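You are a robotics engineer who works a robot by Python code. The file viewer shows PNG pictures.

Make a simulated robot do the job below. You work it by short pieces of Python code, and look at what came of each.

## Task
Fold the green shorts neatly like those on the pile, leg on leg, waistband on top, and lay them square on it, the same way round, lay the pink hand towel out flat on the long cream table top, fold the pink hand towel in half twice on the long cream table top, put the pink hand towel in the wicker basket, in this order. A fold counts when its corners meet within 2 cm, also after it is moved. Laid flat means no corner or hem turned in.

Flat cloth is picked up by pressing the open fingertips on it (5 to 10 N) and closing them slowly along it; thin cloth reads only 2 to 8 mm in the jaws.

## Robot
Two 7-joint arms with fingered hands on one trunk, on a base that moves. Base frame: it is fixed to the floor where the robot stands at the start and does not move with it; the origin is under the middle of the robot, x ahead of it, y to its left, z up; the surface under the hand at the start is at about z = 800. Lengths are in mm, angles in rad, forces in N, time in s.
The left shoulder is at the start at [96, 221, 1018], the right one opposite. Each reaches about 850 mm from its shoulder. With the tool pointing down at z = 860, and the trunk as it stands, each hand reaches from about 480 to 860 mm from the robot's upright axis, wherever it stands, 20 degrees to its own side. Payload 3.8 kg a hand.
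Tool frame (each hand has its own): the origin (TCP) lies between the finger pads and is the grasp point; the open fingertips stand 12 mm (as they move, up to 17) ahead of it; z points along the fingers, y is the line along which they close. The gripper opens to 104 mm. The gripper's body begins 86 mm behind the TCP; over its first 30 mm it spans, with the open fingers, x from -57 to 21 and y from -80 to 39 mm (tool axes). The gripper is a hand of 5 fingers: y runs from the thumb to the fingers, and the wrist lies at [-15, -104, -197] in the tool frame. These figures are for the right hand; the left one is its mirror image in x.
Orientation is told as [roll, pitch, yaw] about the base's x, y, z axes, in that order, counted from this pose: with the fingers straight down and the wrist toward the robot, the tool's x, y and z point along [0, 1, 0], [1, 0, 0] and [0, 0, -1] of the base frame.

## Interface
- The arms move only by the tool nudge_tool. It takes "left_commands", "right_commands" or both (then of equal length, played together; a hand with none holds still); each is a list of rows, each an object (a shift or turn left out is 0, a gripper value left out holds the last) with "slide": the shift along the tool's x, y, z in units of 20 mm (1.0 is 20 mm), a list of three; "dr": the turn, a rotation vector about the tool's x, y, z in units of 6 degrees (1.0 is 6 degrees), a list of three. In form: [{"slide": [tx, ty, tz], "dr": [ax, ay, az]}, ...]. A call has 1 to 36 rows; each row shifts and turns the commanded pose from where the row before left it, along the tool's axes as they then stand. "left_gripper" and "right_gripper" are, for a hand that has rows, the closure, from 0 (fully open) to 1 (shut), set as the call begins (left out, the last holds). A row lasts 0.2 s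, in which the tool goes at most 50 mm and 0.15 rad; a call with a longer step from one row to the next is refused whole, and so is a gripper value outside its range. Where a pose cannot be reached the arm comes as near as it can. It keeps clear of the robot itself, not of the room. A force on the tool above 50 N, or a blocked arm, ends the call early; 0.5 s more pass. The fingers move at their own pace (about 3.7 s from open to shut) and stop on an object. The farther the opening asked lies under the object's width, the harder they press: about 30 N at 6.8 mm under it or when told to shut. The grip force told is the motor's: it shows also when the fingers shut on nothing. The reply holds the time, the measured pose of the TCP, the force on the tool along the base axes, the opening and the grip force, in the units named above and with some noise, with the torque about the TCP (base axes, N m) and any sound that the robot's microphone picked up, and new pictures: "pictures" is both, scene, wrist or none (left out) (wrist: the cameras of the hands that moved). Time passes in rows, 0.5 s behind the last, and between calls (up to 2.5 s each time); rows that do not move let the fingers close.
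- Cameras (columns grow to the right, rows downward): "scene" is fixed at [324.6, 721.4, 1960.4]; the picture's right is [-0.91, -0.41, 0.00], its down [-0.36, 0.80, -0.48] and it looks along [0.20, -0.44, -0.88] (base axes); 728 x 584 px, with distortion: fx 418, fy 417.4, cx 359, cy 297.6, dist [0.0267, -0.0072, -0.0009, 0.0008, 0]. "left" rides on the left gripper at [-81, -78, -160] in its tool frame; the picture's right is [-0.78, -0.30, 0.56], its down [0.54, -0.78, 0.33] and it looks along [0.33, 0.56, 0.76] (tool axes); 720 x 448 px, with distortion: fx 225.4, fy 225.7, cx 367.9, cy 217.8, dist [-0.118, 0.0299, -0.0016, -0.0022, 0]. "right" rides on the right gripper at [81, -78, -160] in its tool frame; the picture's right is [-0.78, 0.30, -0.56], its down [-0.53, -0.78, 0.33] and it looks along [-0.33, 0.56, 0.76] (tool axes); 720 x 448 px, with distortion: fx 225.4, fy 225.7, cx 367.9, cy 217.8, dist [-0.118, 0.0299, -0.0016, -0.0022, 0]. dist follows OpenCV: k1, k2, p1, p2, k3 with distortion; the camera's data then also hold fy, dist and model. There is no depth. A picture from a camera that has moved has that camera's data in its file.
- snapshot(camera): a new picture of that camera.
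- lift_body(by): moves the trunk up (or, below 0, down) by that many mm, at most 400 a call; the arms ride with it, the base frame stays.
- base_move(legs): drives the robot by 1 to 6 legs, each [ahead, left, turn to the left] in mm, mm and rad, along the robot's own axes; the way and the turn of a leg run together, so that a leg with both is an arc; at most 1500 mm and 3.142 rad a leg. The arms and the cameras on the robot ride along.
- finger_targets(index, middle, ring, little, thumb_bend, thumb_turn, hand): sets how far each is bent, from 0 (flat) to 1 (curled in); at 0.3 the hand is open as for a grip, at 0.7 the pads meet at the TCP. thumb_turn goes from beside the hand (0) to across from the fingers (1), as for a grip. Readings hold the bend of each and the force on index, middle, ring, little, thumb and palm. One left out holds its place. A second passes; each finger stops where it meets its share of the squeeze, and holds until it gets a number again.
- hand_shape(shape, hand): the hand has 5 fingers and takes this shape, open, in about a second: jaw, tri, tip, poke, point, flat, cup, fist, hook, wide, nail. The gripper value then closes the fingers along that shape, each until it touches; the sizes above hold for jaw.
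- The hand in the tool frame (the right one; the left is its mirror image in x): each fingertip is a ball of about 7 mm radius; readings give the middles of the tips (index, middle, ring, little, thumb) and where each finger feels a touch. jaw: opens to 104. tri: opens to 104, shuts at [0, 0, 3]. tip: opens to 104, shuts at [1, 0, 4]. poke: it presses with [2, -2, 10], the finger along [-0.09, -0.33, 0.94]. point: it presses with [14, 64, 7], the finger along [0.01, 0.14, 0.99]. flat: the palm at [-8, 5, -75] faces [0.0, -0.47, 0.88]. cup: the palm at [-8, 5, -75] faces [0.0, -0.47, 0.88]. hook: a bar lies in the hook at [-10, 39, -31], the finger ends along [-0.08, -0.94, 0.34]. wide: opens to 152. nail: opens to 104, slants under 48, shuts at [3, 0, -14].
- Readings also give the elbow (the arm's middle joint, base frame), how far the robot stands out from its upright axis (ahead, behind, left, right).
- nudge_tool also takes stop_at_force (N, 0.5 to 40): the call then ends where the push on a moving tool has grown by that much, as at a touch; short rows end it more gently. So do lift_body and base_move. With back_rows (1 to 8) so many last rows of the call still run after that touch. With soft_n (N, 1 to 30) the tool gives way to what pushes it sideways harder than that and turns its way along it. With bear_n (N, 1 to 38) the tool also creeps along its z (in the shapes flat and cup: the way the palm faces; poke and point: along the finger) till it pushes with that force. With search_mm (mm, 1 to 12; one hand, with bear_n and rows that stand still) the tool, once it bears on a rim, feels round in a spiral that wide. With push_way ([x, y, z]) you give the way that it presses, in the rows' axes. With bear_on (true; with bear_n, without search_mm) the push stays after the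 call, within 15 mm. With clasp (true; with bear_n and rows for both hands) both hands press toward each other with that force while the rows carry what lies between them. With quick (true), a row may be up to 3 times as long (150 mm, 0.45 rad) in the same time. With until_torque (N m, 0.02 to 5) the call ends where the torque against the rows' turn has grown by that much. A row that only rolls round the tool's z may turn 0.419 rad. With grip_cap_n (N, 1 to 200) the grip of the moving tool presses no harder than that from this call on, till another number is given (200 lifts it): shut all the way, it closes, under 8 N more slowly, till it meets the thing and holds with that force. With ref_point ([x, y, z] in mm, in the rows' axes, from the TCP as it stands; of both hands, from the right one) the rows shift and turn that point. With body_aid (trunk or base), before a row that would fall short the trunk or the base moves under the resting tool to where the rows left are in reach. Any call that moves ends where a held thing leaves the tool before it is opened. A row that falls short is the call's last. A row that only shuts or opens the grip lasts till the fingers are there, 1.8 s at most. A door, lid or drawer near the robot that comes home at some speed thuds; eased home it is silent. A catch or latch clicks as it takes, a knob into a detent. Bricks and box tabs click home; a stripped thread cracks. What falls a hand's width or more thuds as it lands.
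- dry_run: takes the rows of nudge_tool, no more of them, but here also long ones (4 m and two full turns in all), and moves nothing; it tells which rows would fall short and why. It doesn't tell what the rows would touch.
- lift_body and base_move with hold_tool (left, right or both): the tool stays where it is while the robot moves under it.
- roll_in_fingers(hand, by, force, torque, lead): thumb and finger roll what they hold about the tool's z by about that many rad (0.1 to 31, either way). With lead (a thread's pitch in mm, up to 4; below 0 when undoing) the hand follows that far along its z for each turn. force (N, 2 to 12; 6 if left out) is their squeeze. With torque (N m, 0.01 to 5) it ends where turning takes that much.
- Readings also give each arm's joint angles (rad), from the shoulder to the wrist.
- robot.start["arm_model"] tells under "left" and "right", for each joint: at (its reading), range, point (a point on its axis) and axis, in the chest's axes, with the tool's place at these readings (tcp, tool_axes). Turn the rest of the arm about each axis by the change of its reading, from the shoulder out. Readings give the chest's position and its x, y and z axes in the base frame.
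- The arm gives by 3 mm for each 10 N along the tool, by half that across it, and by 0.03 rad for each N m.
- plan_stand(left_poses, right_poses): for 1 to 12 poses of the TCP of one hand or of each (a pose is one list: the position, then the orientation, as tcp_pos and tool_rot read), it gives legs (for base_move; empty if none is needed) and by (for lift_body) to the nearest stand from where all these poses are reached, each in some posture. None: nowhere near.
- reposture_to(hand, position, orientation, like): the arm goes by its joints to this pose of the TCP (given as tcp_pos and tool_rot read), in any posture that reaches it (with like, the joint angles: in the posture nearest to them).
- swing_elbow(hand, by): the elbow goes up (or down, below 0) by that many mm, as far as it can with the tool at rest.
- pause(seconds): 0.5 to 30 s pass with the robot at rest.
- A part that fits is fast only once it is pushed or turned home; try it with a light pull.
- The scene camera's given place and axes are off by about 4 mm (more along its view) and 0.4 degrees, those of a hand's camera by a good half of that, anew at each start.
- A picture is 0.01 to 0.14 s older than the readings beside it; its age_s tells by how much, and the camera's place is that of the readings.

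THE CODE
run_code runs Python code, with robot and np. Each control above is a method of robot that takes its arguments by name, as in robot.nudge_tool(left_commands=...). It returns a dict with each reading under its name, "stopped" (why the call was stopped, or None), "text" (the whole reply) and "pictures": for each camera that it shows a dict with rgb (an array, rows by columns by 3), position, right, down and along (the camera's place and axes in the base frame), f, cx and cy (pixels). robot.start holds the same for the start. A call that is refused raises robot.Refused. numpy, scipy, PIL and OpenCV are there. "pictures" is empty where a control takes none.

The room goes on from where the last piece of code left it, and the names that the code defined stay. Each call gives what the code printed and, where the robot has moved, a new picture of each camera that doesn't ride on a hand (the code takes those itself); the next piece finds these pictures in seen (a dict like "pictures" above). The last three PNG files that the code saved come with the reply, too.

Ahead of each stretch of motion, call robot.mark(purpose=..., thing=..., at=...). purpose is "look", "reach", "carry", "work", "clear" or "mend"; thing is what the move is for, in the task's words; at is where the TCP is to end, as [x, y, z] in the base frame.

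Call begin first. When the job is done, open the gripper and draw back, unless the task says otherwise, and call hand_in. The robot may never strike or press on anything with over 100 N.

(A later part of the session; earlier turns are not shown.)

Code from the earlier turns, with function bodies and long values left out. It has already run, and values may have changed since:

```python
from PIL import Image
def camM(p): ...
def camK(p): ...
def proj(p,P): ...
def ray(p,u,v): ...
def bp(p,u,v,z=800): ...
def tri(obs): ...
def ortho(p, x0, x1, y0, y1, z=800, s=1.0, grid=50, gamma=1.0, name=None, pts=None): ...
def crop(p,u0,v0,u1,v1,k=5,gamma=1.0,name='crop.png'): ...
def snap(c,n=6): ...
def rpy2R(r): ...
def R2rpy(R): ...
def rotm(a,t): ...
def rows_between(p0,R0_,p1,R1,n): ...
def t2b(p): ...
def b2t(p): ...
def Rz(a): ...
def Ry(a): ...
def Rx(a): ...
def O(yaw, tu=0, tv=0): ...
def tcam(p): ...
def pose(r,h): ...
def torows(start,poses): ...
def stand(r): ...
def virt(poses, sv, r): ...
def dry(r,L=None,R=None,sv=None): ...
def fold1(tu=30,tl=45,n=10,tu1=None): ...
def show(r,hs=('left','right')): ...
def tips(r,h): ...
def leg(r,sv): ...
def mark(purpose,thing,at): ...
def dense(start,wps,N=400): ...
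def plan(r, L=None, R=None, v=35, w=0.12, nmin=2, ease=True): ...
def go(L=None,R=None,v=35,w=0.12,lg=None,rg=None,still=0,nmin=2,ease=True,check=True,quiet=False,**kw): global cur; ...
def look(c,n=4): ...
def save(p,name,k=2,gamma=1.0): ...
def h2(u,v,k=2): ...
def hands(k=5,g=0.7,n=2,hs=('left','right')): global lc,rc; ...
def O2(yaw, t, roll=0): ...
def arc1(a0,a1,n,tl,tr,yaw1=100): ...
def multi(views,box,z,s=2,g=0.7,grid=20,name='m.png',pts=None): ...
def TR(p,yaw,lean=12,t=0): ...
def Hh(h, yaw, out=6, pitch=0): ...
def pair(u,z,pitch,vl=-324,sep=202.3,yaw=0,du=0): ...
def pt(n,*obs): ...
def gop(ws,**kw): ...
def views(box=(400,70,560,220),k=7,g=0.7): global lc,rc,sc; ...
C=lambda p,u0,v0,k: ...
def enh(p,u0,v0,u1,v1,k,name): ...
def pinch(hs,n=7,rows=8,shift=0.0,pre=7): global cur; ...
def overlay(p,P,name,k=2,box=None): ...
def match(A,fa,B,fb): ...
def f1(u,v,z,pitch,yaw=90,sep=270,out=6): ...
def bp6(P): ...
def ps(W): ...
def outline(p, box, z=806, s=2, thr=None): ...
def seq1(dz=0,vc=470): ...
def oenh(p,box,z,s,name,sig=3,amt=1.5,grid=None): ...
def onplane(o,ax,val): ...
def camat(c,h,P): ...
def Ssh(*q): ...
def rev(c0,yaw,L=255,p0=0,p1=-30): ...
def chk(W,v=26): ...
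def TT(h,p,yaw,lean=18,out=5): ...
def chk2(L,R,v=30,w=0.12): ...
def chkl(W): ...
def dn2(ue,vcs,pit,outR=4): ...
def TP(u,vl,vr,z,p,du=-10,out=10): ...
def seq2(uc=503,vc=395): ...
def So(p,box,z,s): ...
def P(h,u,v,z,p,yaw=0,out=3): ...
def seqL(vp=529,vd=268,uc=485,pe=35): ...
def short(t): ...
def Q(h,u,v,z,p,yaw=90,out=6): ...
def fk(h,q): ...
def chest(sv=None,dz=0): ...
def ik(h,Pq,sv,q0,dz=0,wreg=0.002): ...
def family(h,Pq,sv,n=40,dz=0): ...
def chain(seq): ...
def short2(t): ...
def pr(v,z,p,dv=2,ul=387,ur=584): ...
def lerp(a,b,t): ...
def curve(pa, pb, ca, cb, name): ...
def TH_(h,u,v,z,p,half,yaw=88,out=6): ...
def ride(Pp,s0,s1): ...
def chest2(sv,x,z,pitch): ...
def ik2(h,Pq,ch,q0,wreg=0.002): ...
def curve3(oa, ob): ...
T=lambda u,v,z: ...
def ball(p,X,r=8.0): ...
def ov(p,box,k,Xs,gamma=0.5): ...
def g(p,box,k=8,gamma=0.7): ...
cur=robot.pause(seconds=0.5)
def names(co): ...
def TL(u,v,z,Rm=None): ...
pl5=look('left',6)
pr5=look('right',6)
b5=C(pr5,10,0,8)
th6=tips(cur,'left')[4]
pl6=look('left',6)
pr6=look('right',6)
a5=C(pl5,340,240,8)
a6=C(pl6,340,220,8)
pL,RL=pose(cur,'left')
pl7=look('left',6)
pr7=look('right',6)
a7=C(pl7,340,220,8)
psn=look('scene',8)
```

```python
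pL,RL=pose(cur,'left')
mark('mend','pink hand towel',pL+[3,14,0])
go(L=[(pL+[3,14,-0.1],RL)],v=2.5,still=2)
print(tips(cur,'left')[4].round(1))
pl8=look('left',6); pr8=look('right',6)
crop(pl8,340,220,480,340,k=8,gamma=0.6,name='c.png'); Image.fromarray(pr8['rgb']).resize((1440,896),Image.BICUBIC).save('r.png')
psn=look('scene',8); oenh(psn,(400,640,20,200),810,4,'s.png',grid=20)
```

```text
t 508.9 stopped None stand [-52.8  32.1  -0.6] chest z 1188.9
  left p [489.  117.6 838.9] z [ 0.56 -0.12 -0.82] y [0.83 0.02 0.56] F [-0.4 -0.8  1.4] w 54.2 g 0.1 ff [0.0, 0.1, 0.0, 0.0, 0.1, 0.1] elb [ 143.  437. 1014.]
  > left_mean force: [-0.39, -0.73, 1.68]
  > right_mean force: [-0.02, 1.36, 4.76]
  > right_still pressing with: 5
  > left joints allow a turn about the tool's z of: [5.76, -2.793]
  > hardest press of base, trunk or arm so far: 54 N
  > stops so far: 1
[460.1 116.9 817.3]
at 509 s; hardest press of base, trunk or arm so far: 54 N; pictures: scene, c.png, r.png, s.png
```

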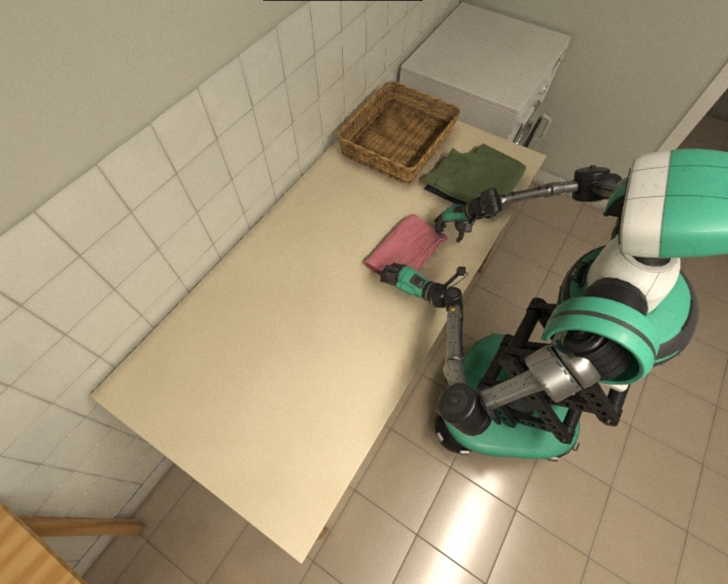

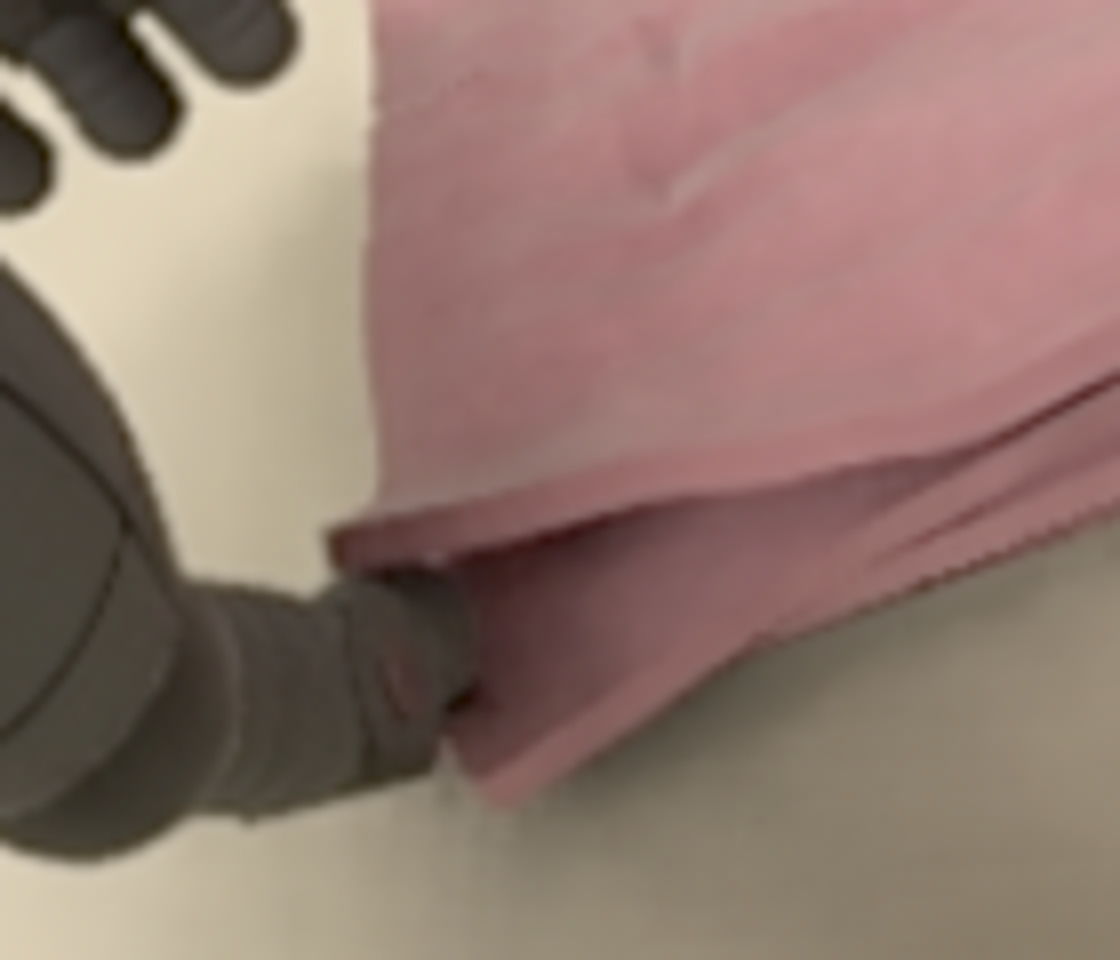

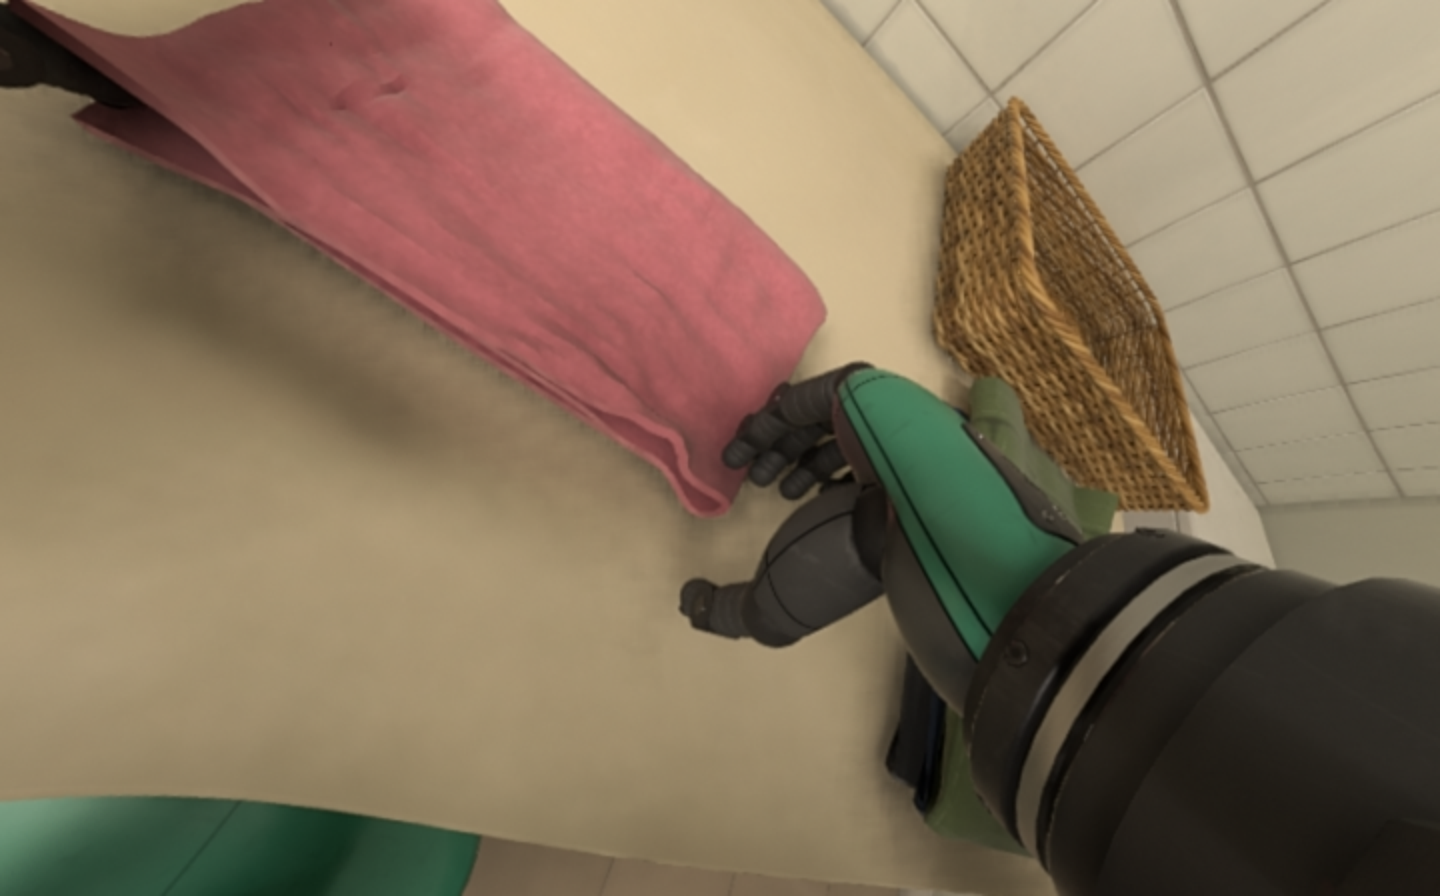

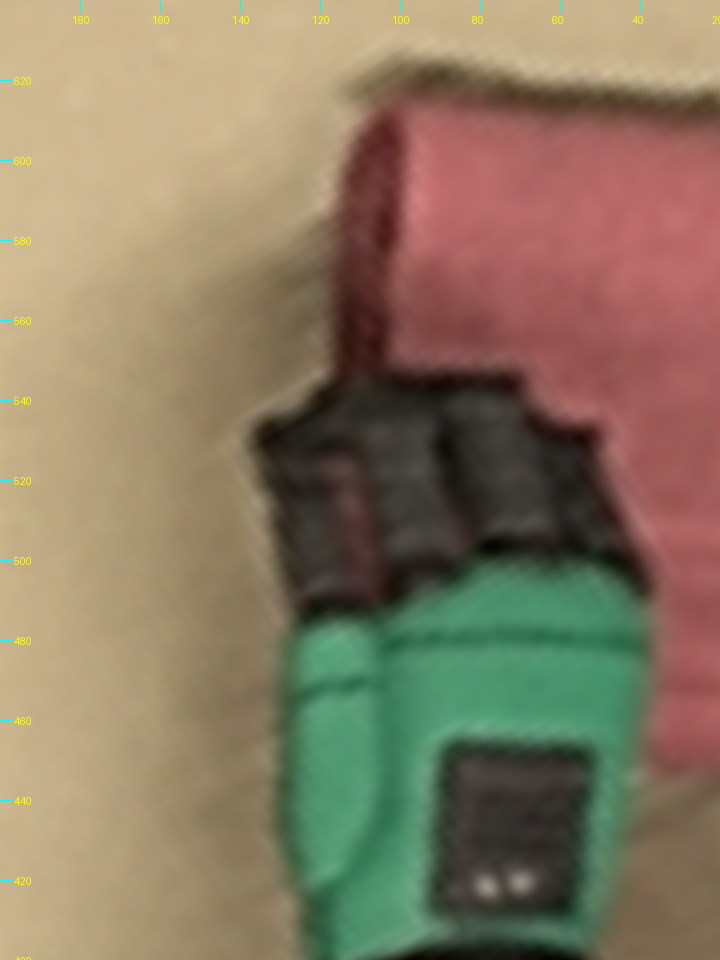

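```python
mark('clear','pink hand towel',TL(412,122,836)[0])
go(L=[TL(459,117,823),TL(445,119,825),TL(428,121,827),TL(410,124,834)],v=7,still=2)
pl9=look('left',6); pr9=look('right',6)
crop(pl9,370,190,490,290,k=10,gamma=0.6,name='c.png'); Image.fromarray(pr9['rgb']).resize((1440,896),Image.BICUBIC).save('r.png')
psn=look('scene',8); oenh(psn,(400,640,-180,160),810,4,'s.png',grid=20)
```

```text
t 511.6 stopped None stand [-52.8  32.1  -0.6] chest z 1188.6
  left p [439.2 125.1 855.7] z [ 0.56 -0.11 -0.82] y [0.83 0.02 0.56] F [ 0.1  0.6 -0.5] w 54.2 g 0.1 ff [0.1, 0.1, 0.0, 0.0, 0.1, 0.0] elb [ 122.  460. 1023.]
  > left_mean force: [0.08, 0.52, -0.42]
  > right_mean force: [-0.22, 1.03, 4.8]
  > right_still pressing with: 5
  > left joints allow a turn about the tool's z of: [1.745, -2.094]
  > hardest press of base, trunk or arm so far: 54 N
  > stops so far: 1
at 512 s; hardest press of base, trunk or arm so far: 54 N; pictures: scene, c.png, r.png, s.png
```

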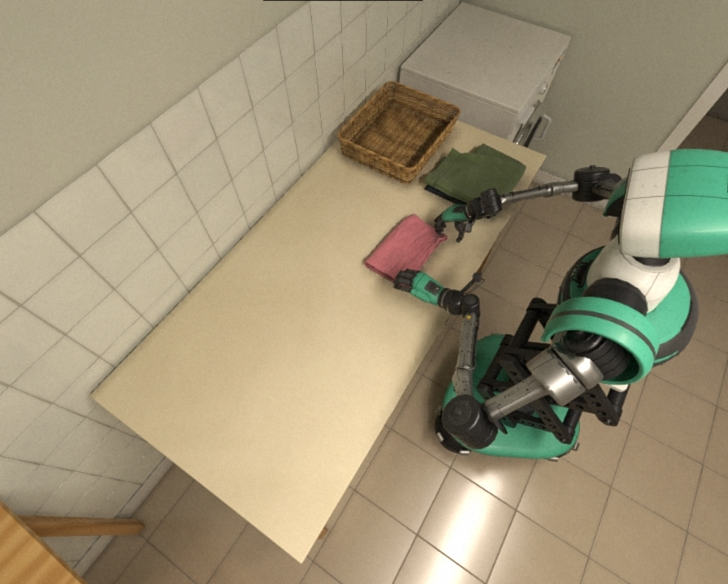

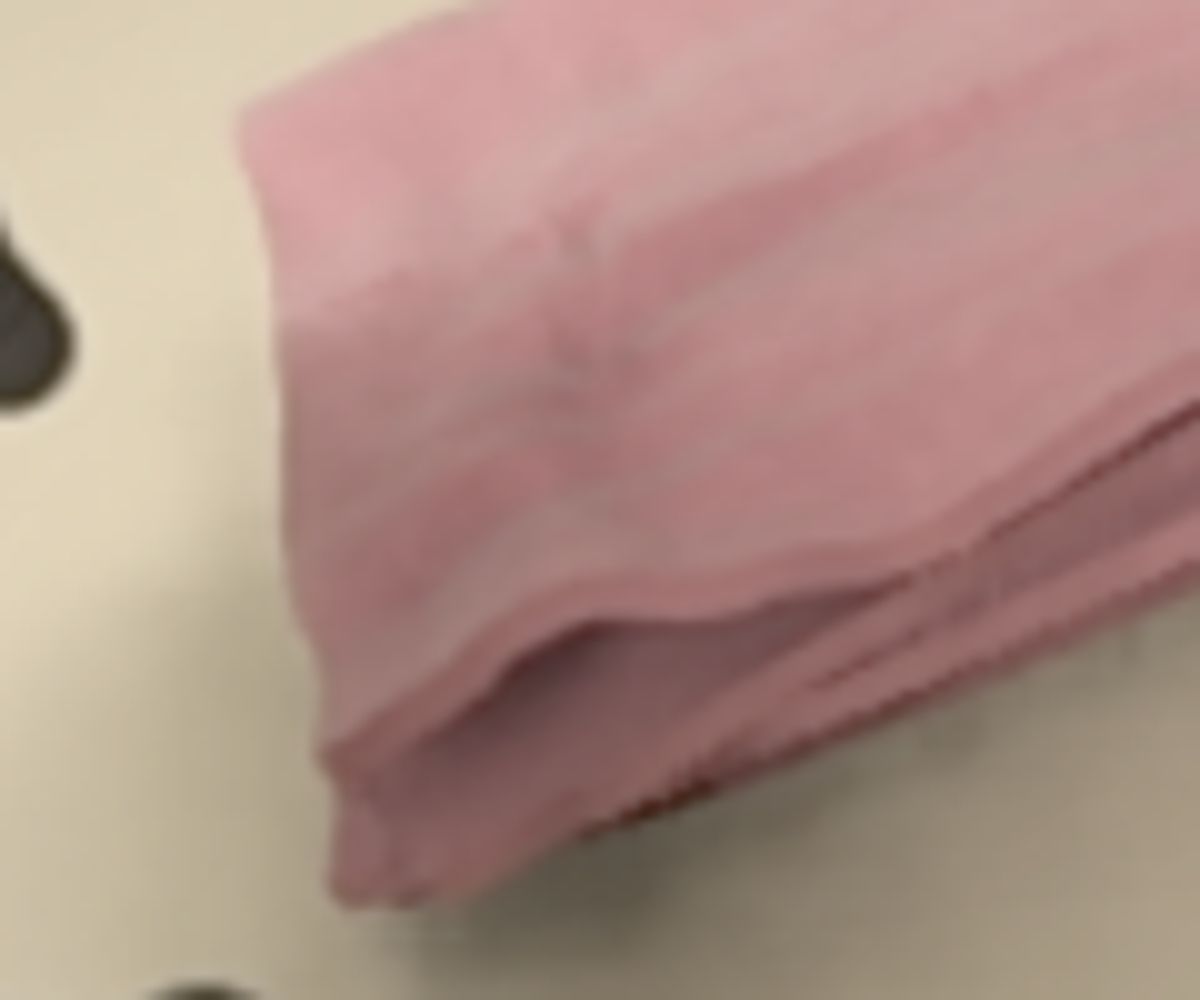

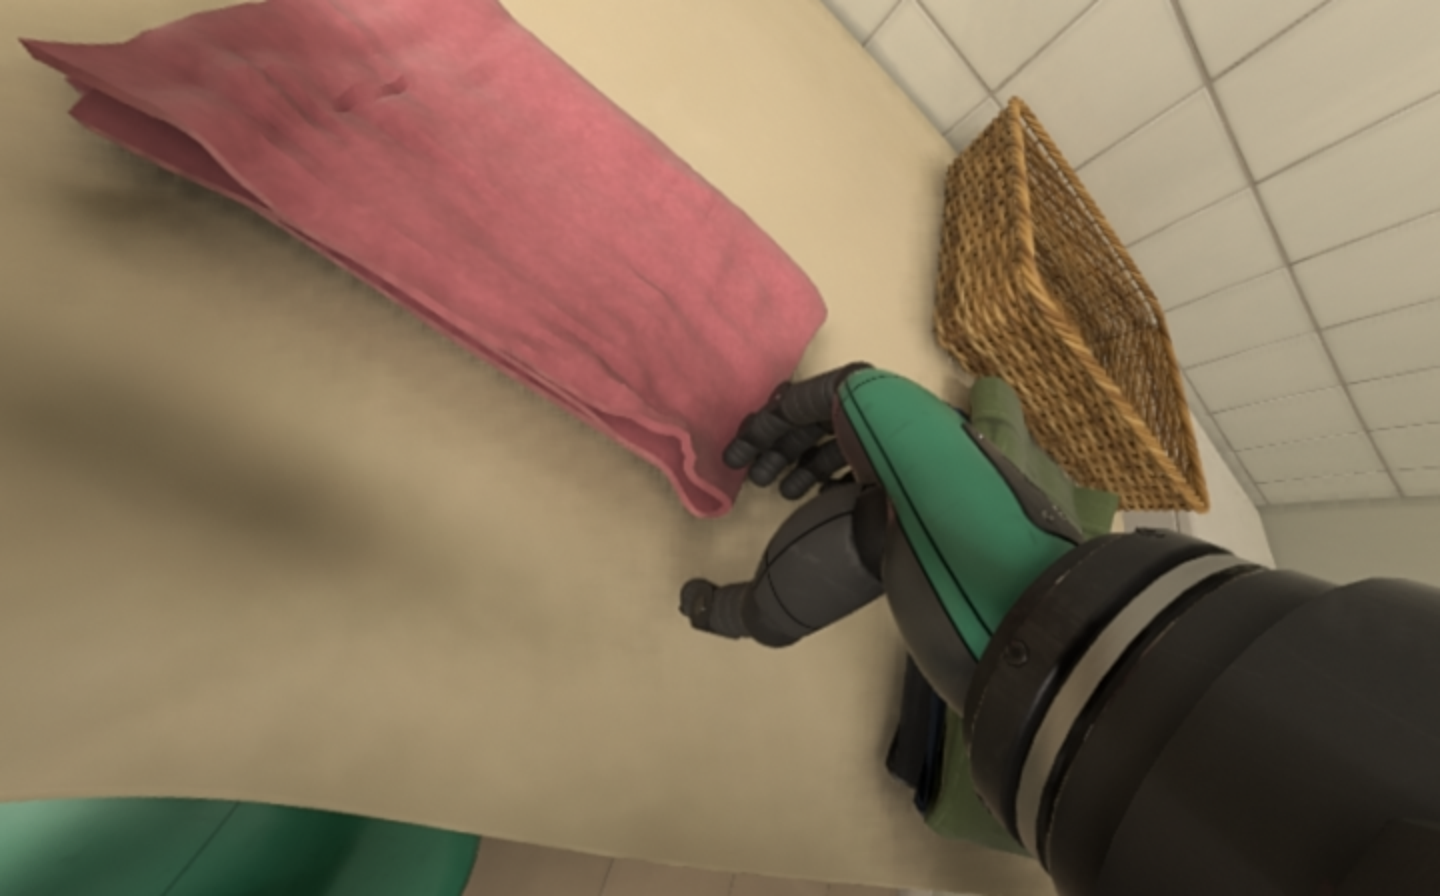

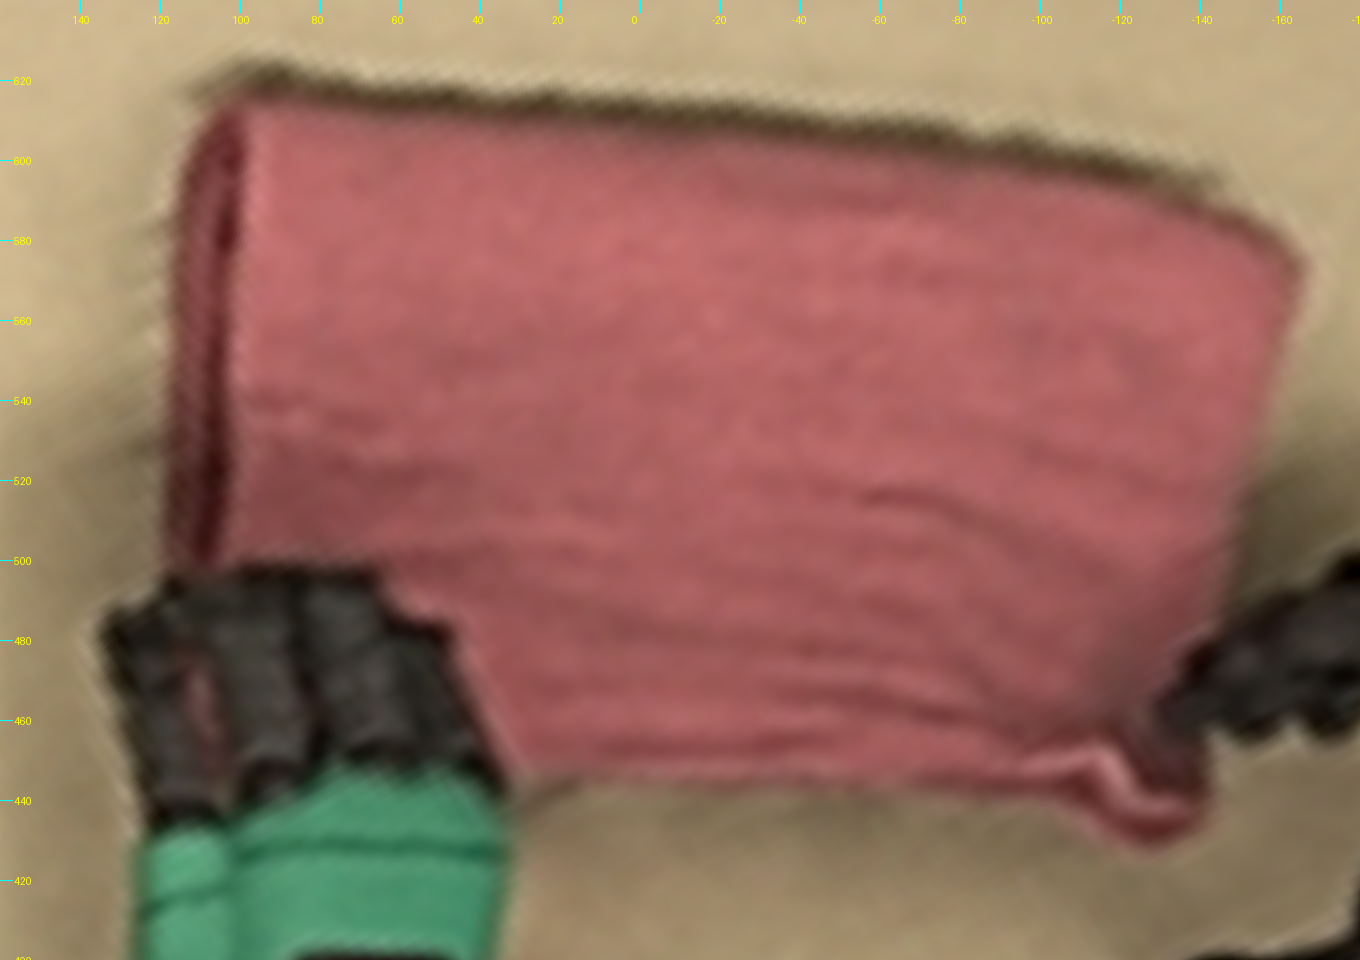

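```python
a9=C(pl9,370,190,10); crop(pr9,0,0,120,90,k=10,gamma=0.6,name='b.png'); b9=C(pr9,0,0,10)
pt('D',a9(318,755),(pr9,9.5,19.3)); pt('B',a9(335,895),(pr9,32.5,38.5)); pt('C',a9(455,897),(pr9,34.7,56.3))
for n,o,zs in (('D',a9(318,755),(817,821,825)),('B',a9(335,895),(803,807,811)),('C',a9(455,897),(808,812,816))):
    print(n,[onplane(o,2,z) for z in zs])
crop(pl9,390,250,450,295,k=20,gamma=0.6,name='c.png')
crop(pr9,290,180,390,275,k=10,gamma=0.6,name='d.png')
```

```text
D [452.9 112.9 826.7] [1.3 1.3]
B [458.3 121.9 807.3] [2.3 2.3]
C [445.4 108.8 812.8] [3.3 3.3]
D [array([464.4, 115.6, 817. ]), array([458.9, 114.1, 821. ]), array([453.4, 112.5, 825. ])]
B [array([460.7, 121.7, 803. ]), array([455.8, 120.1, 807. ]), array([450.9, 118.5, 811. ])]
C [array([446.9, 107.7, 808. ]), array([442.2, 106.4, 812. ]), array([437.6, 105.2, 816. ])]
at 512 s; hardest press of base, trunk or arm so far: 54 N; pictures: b.png, c.png, d.png
```

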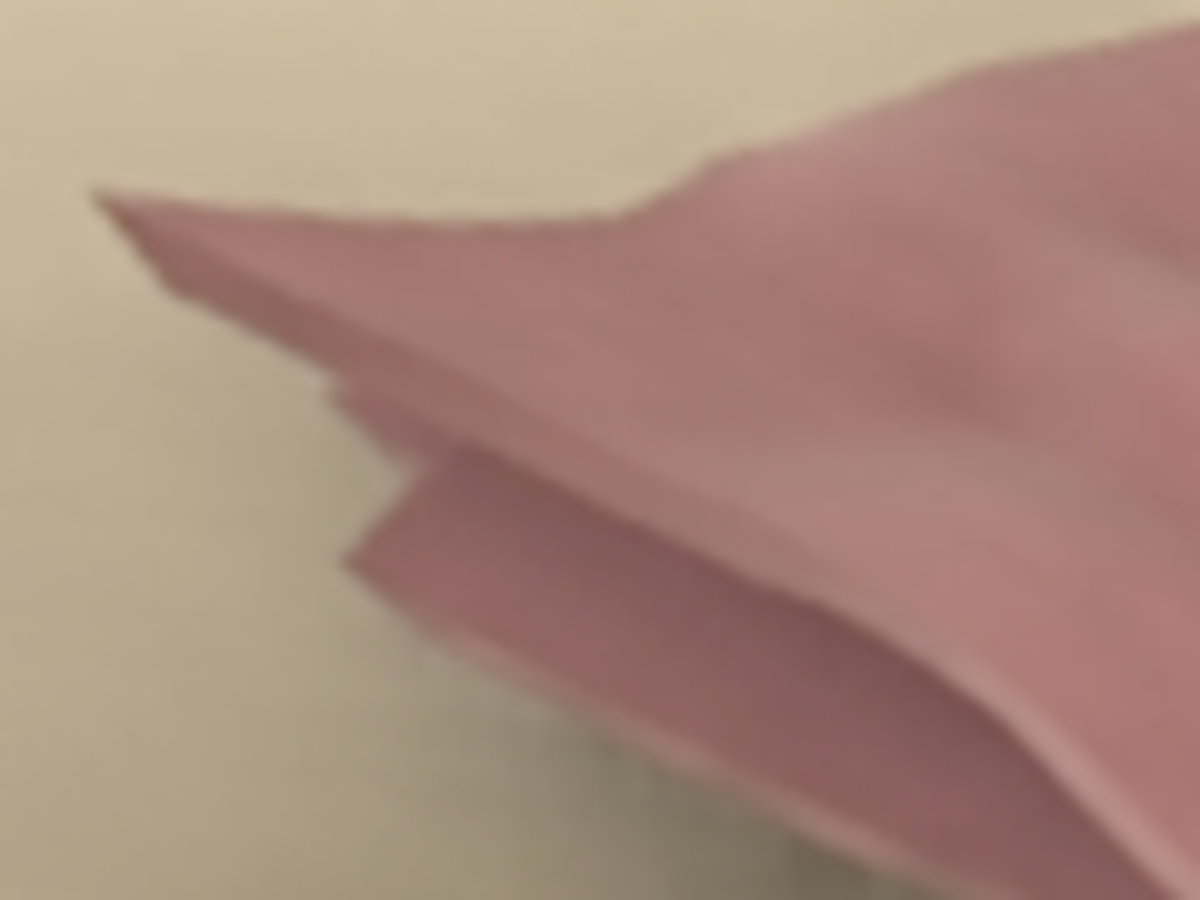

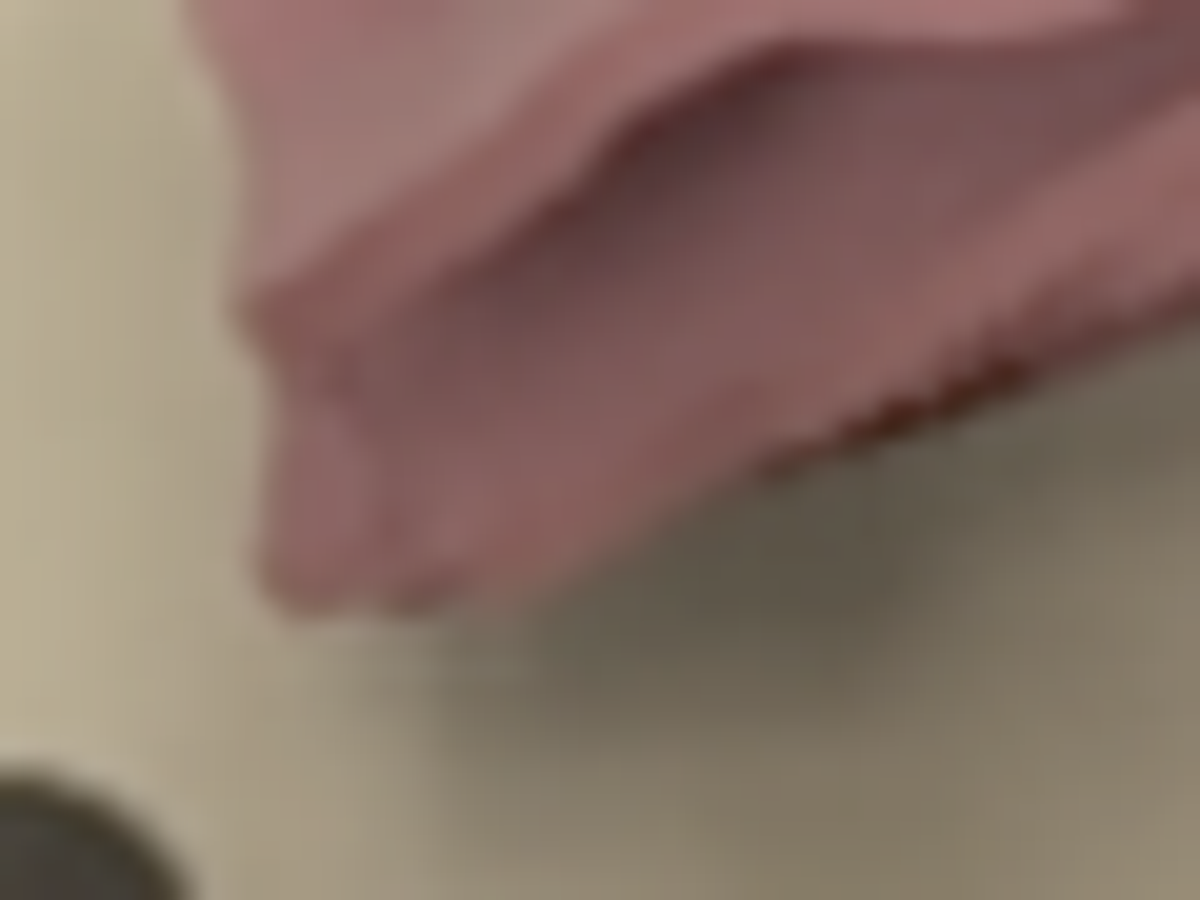

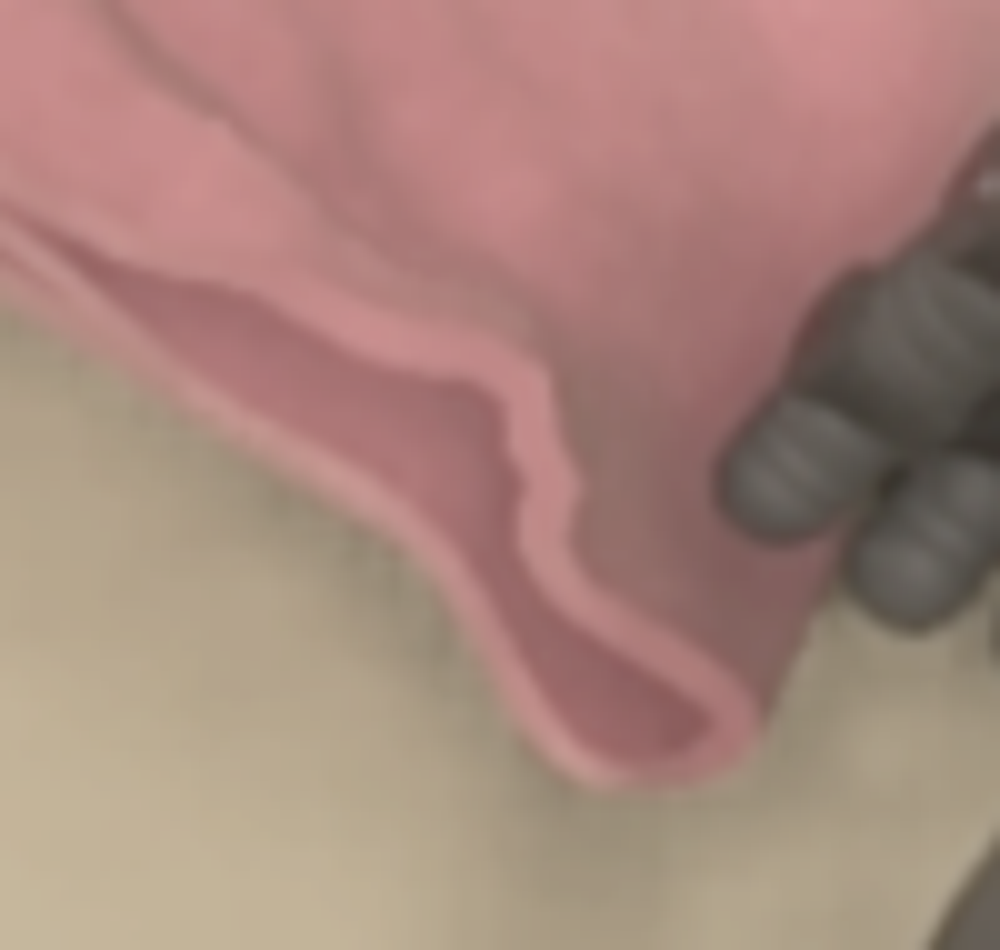

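```python
pR,RR=pose(cur,'right')
Lh=Q('left',452,86,862,-5,-2,9); Rh=Q('right',444,-105,862,-5,-2,9)
Lw=[Q('left',442,112,868,20,-3,7),Lh]; Rw=[(pR+[0,0,26],RR),Rh]
print(chk2(Lw,Rw,v=14,w=0.08))
mark('clear','pink hand towel',Lh[0])
go(L=Lw,R=Rw,v=14,w=0.08,still=3)
plA=look('left',6); prA=look('right',6); psn=look('scene',10)
Image.fromarray(plA['rgb']).resize((1440,896),Image.BICUBIC).save('l.png'); Image.fromarray(prA['rgb']).resize((1440,896),Image.BICUBIC).save('r.png')
oenh(psn,(400,640,-180,160),810,4,'s.png',grid=20)
```

```text
11 every row is in reach
t 514.5 stopped None stand [-52.8  32.1  -0.6] chest z 1188.7
  left p [451.6  86.4 862.2] z [-0.1  -0.15 -0.98] y [ 0.99 -0.05 -0.09] F [ 0.3  0.5 -0.4] w 54.2 g 0.0 ff [0.0, 0.0, 0.0, 0.0, 0.0, 0.0] elb [ 196.  417. 1052.]
  right p [ 444.3 -105.8  859.2] z [-0.09  0.15 -0.98] y [ 1.   -0.03 -0.09] F [-0.7 -0.3  0.5] w 53.8 g 0.0 ff [0.1, 0.0, 0.1, 0.0, 0.0, 0.0] elb [ 130. -382. 1013.]
  > left_mean force: [0.41, 0.2, -0.38]
  > right_mean force: [-0.55, -0.17, 0.39]
  > left joints allow a turn about the tool's z of: [3.491, -2.269]
  > right joints allow a turn about the tool's z of: [2.094, -3.491]
  > hardest press of base, trunk or arm so far: 54 N
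  > stops so far: 1
at 515 s; hardest press of base, trunk or arm so far: 54 N; pictures: scene, l.png, r.png, s.png
```

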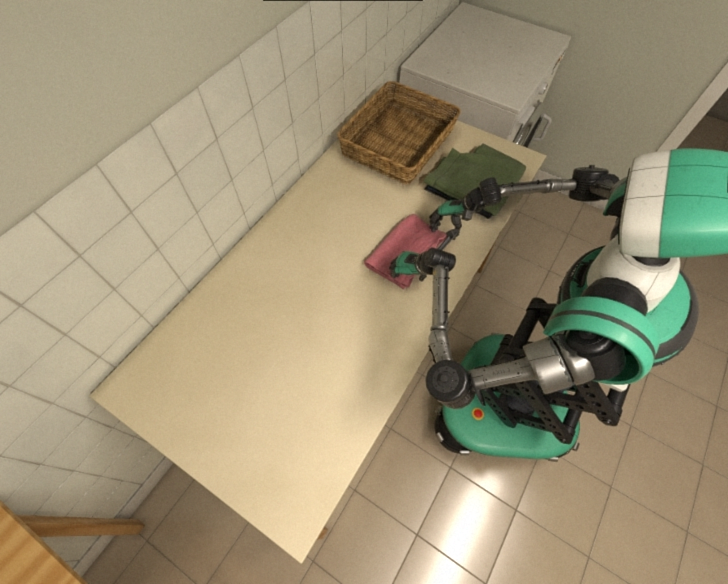

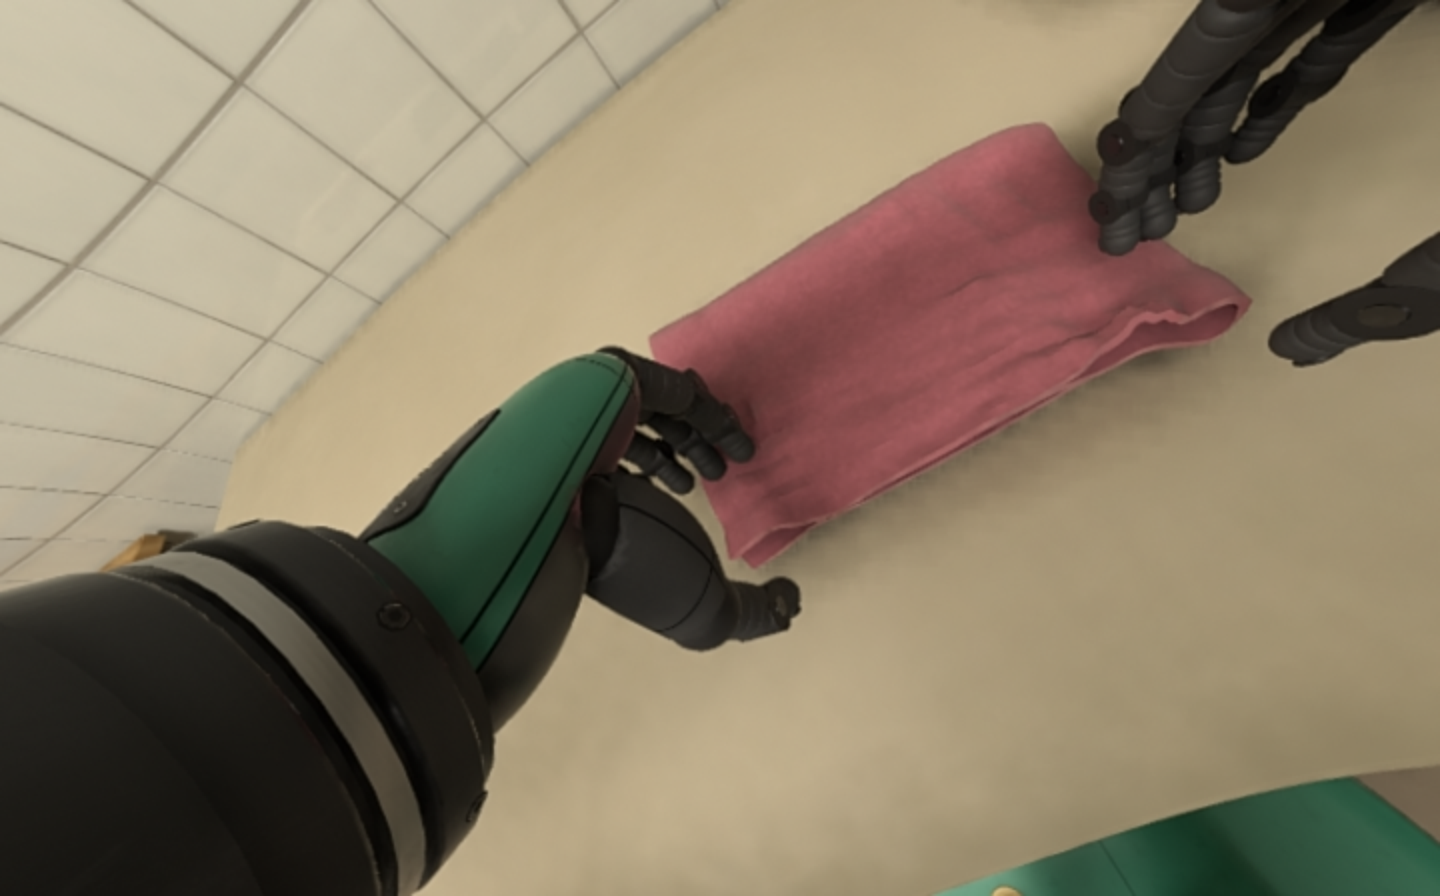

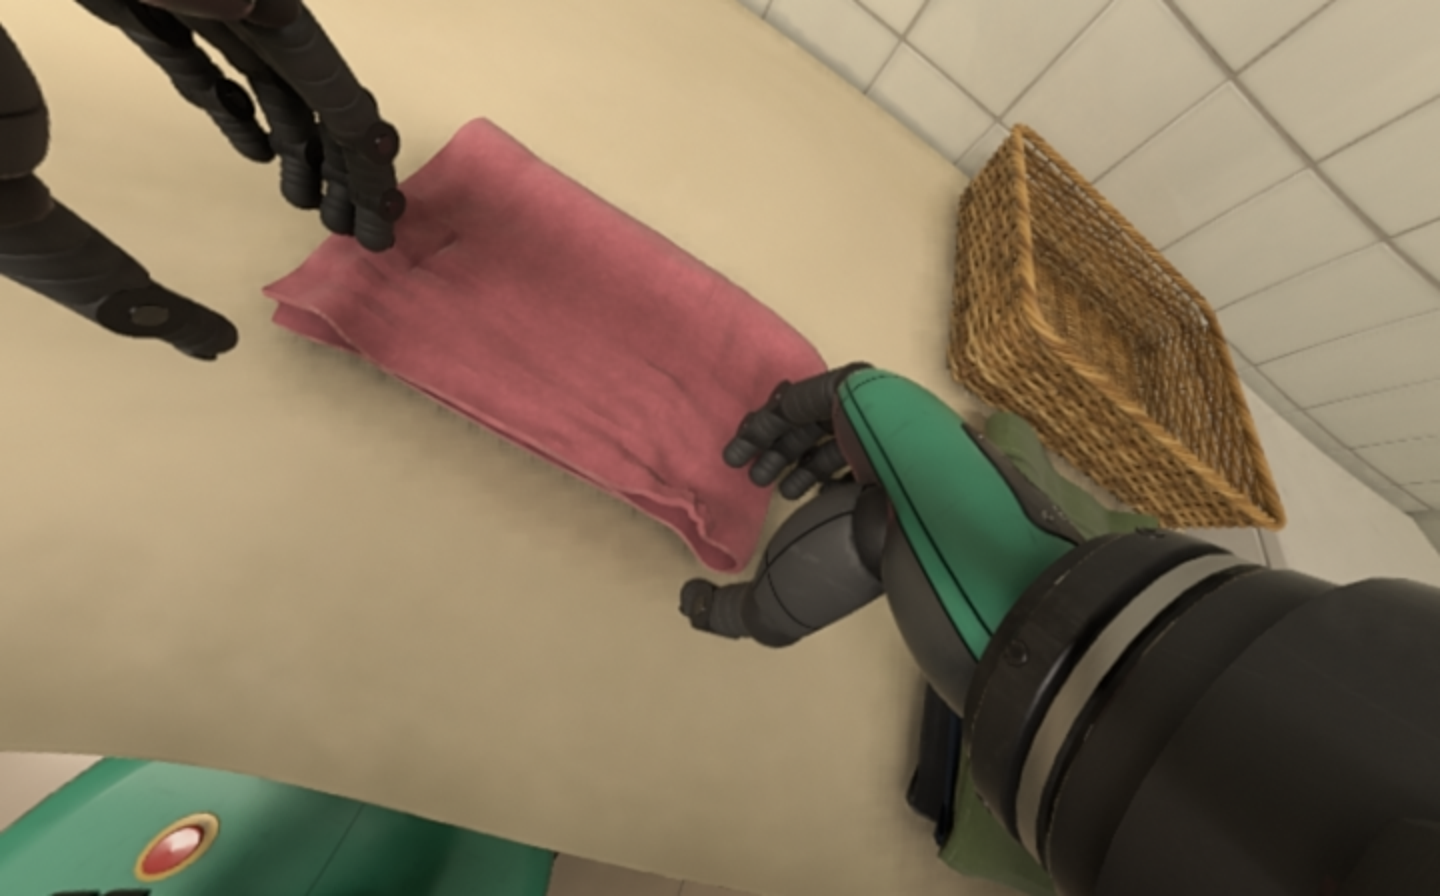

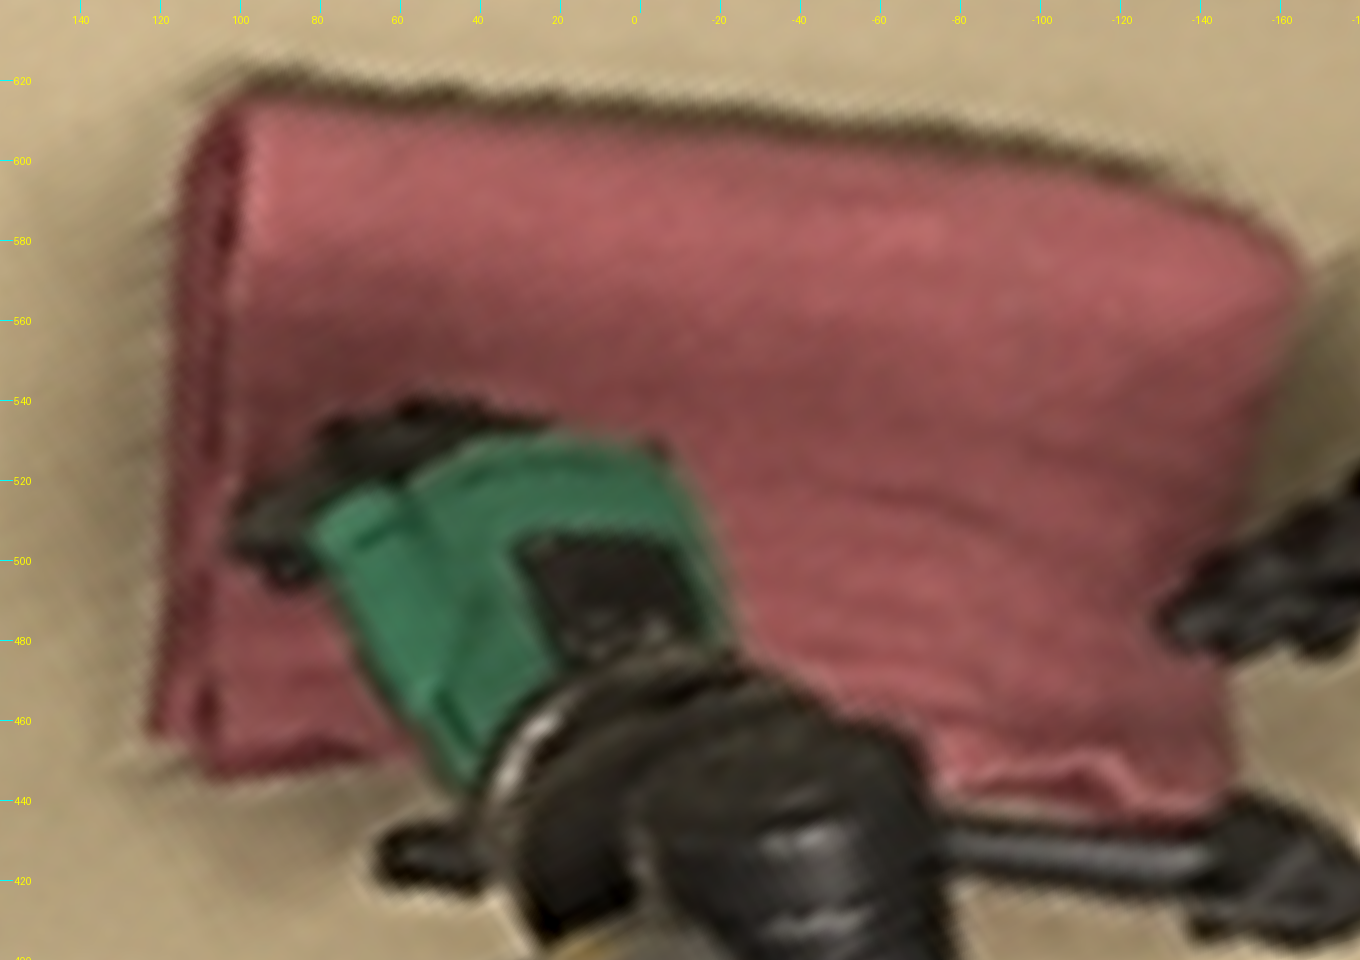

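```python
crop(plA,350,245,420,297,k=16,gamma=0.7,name='a.png'); crop(prA,120,125,200,185,k=14,gamma=0.7,name='b.png'); crop(plA,520,130,640,210,k=10,gamma=0.7,name='c.png')
```

```text
at 515 s; hardest press of base, trunk or arm so far: 54 N; pictures: a.png, b.png, c.png
```

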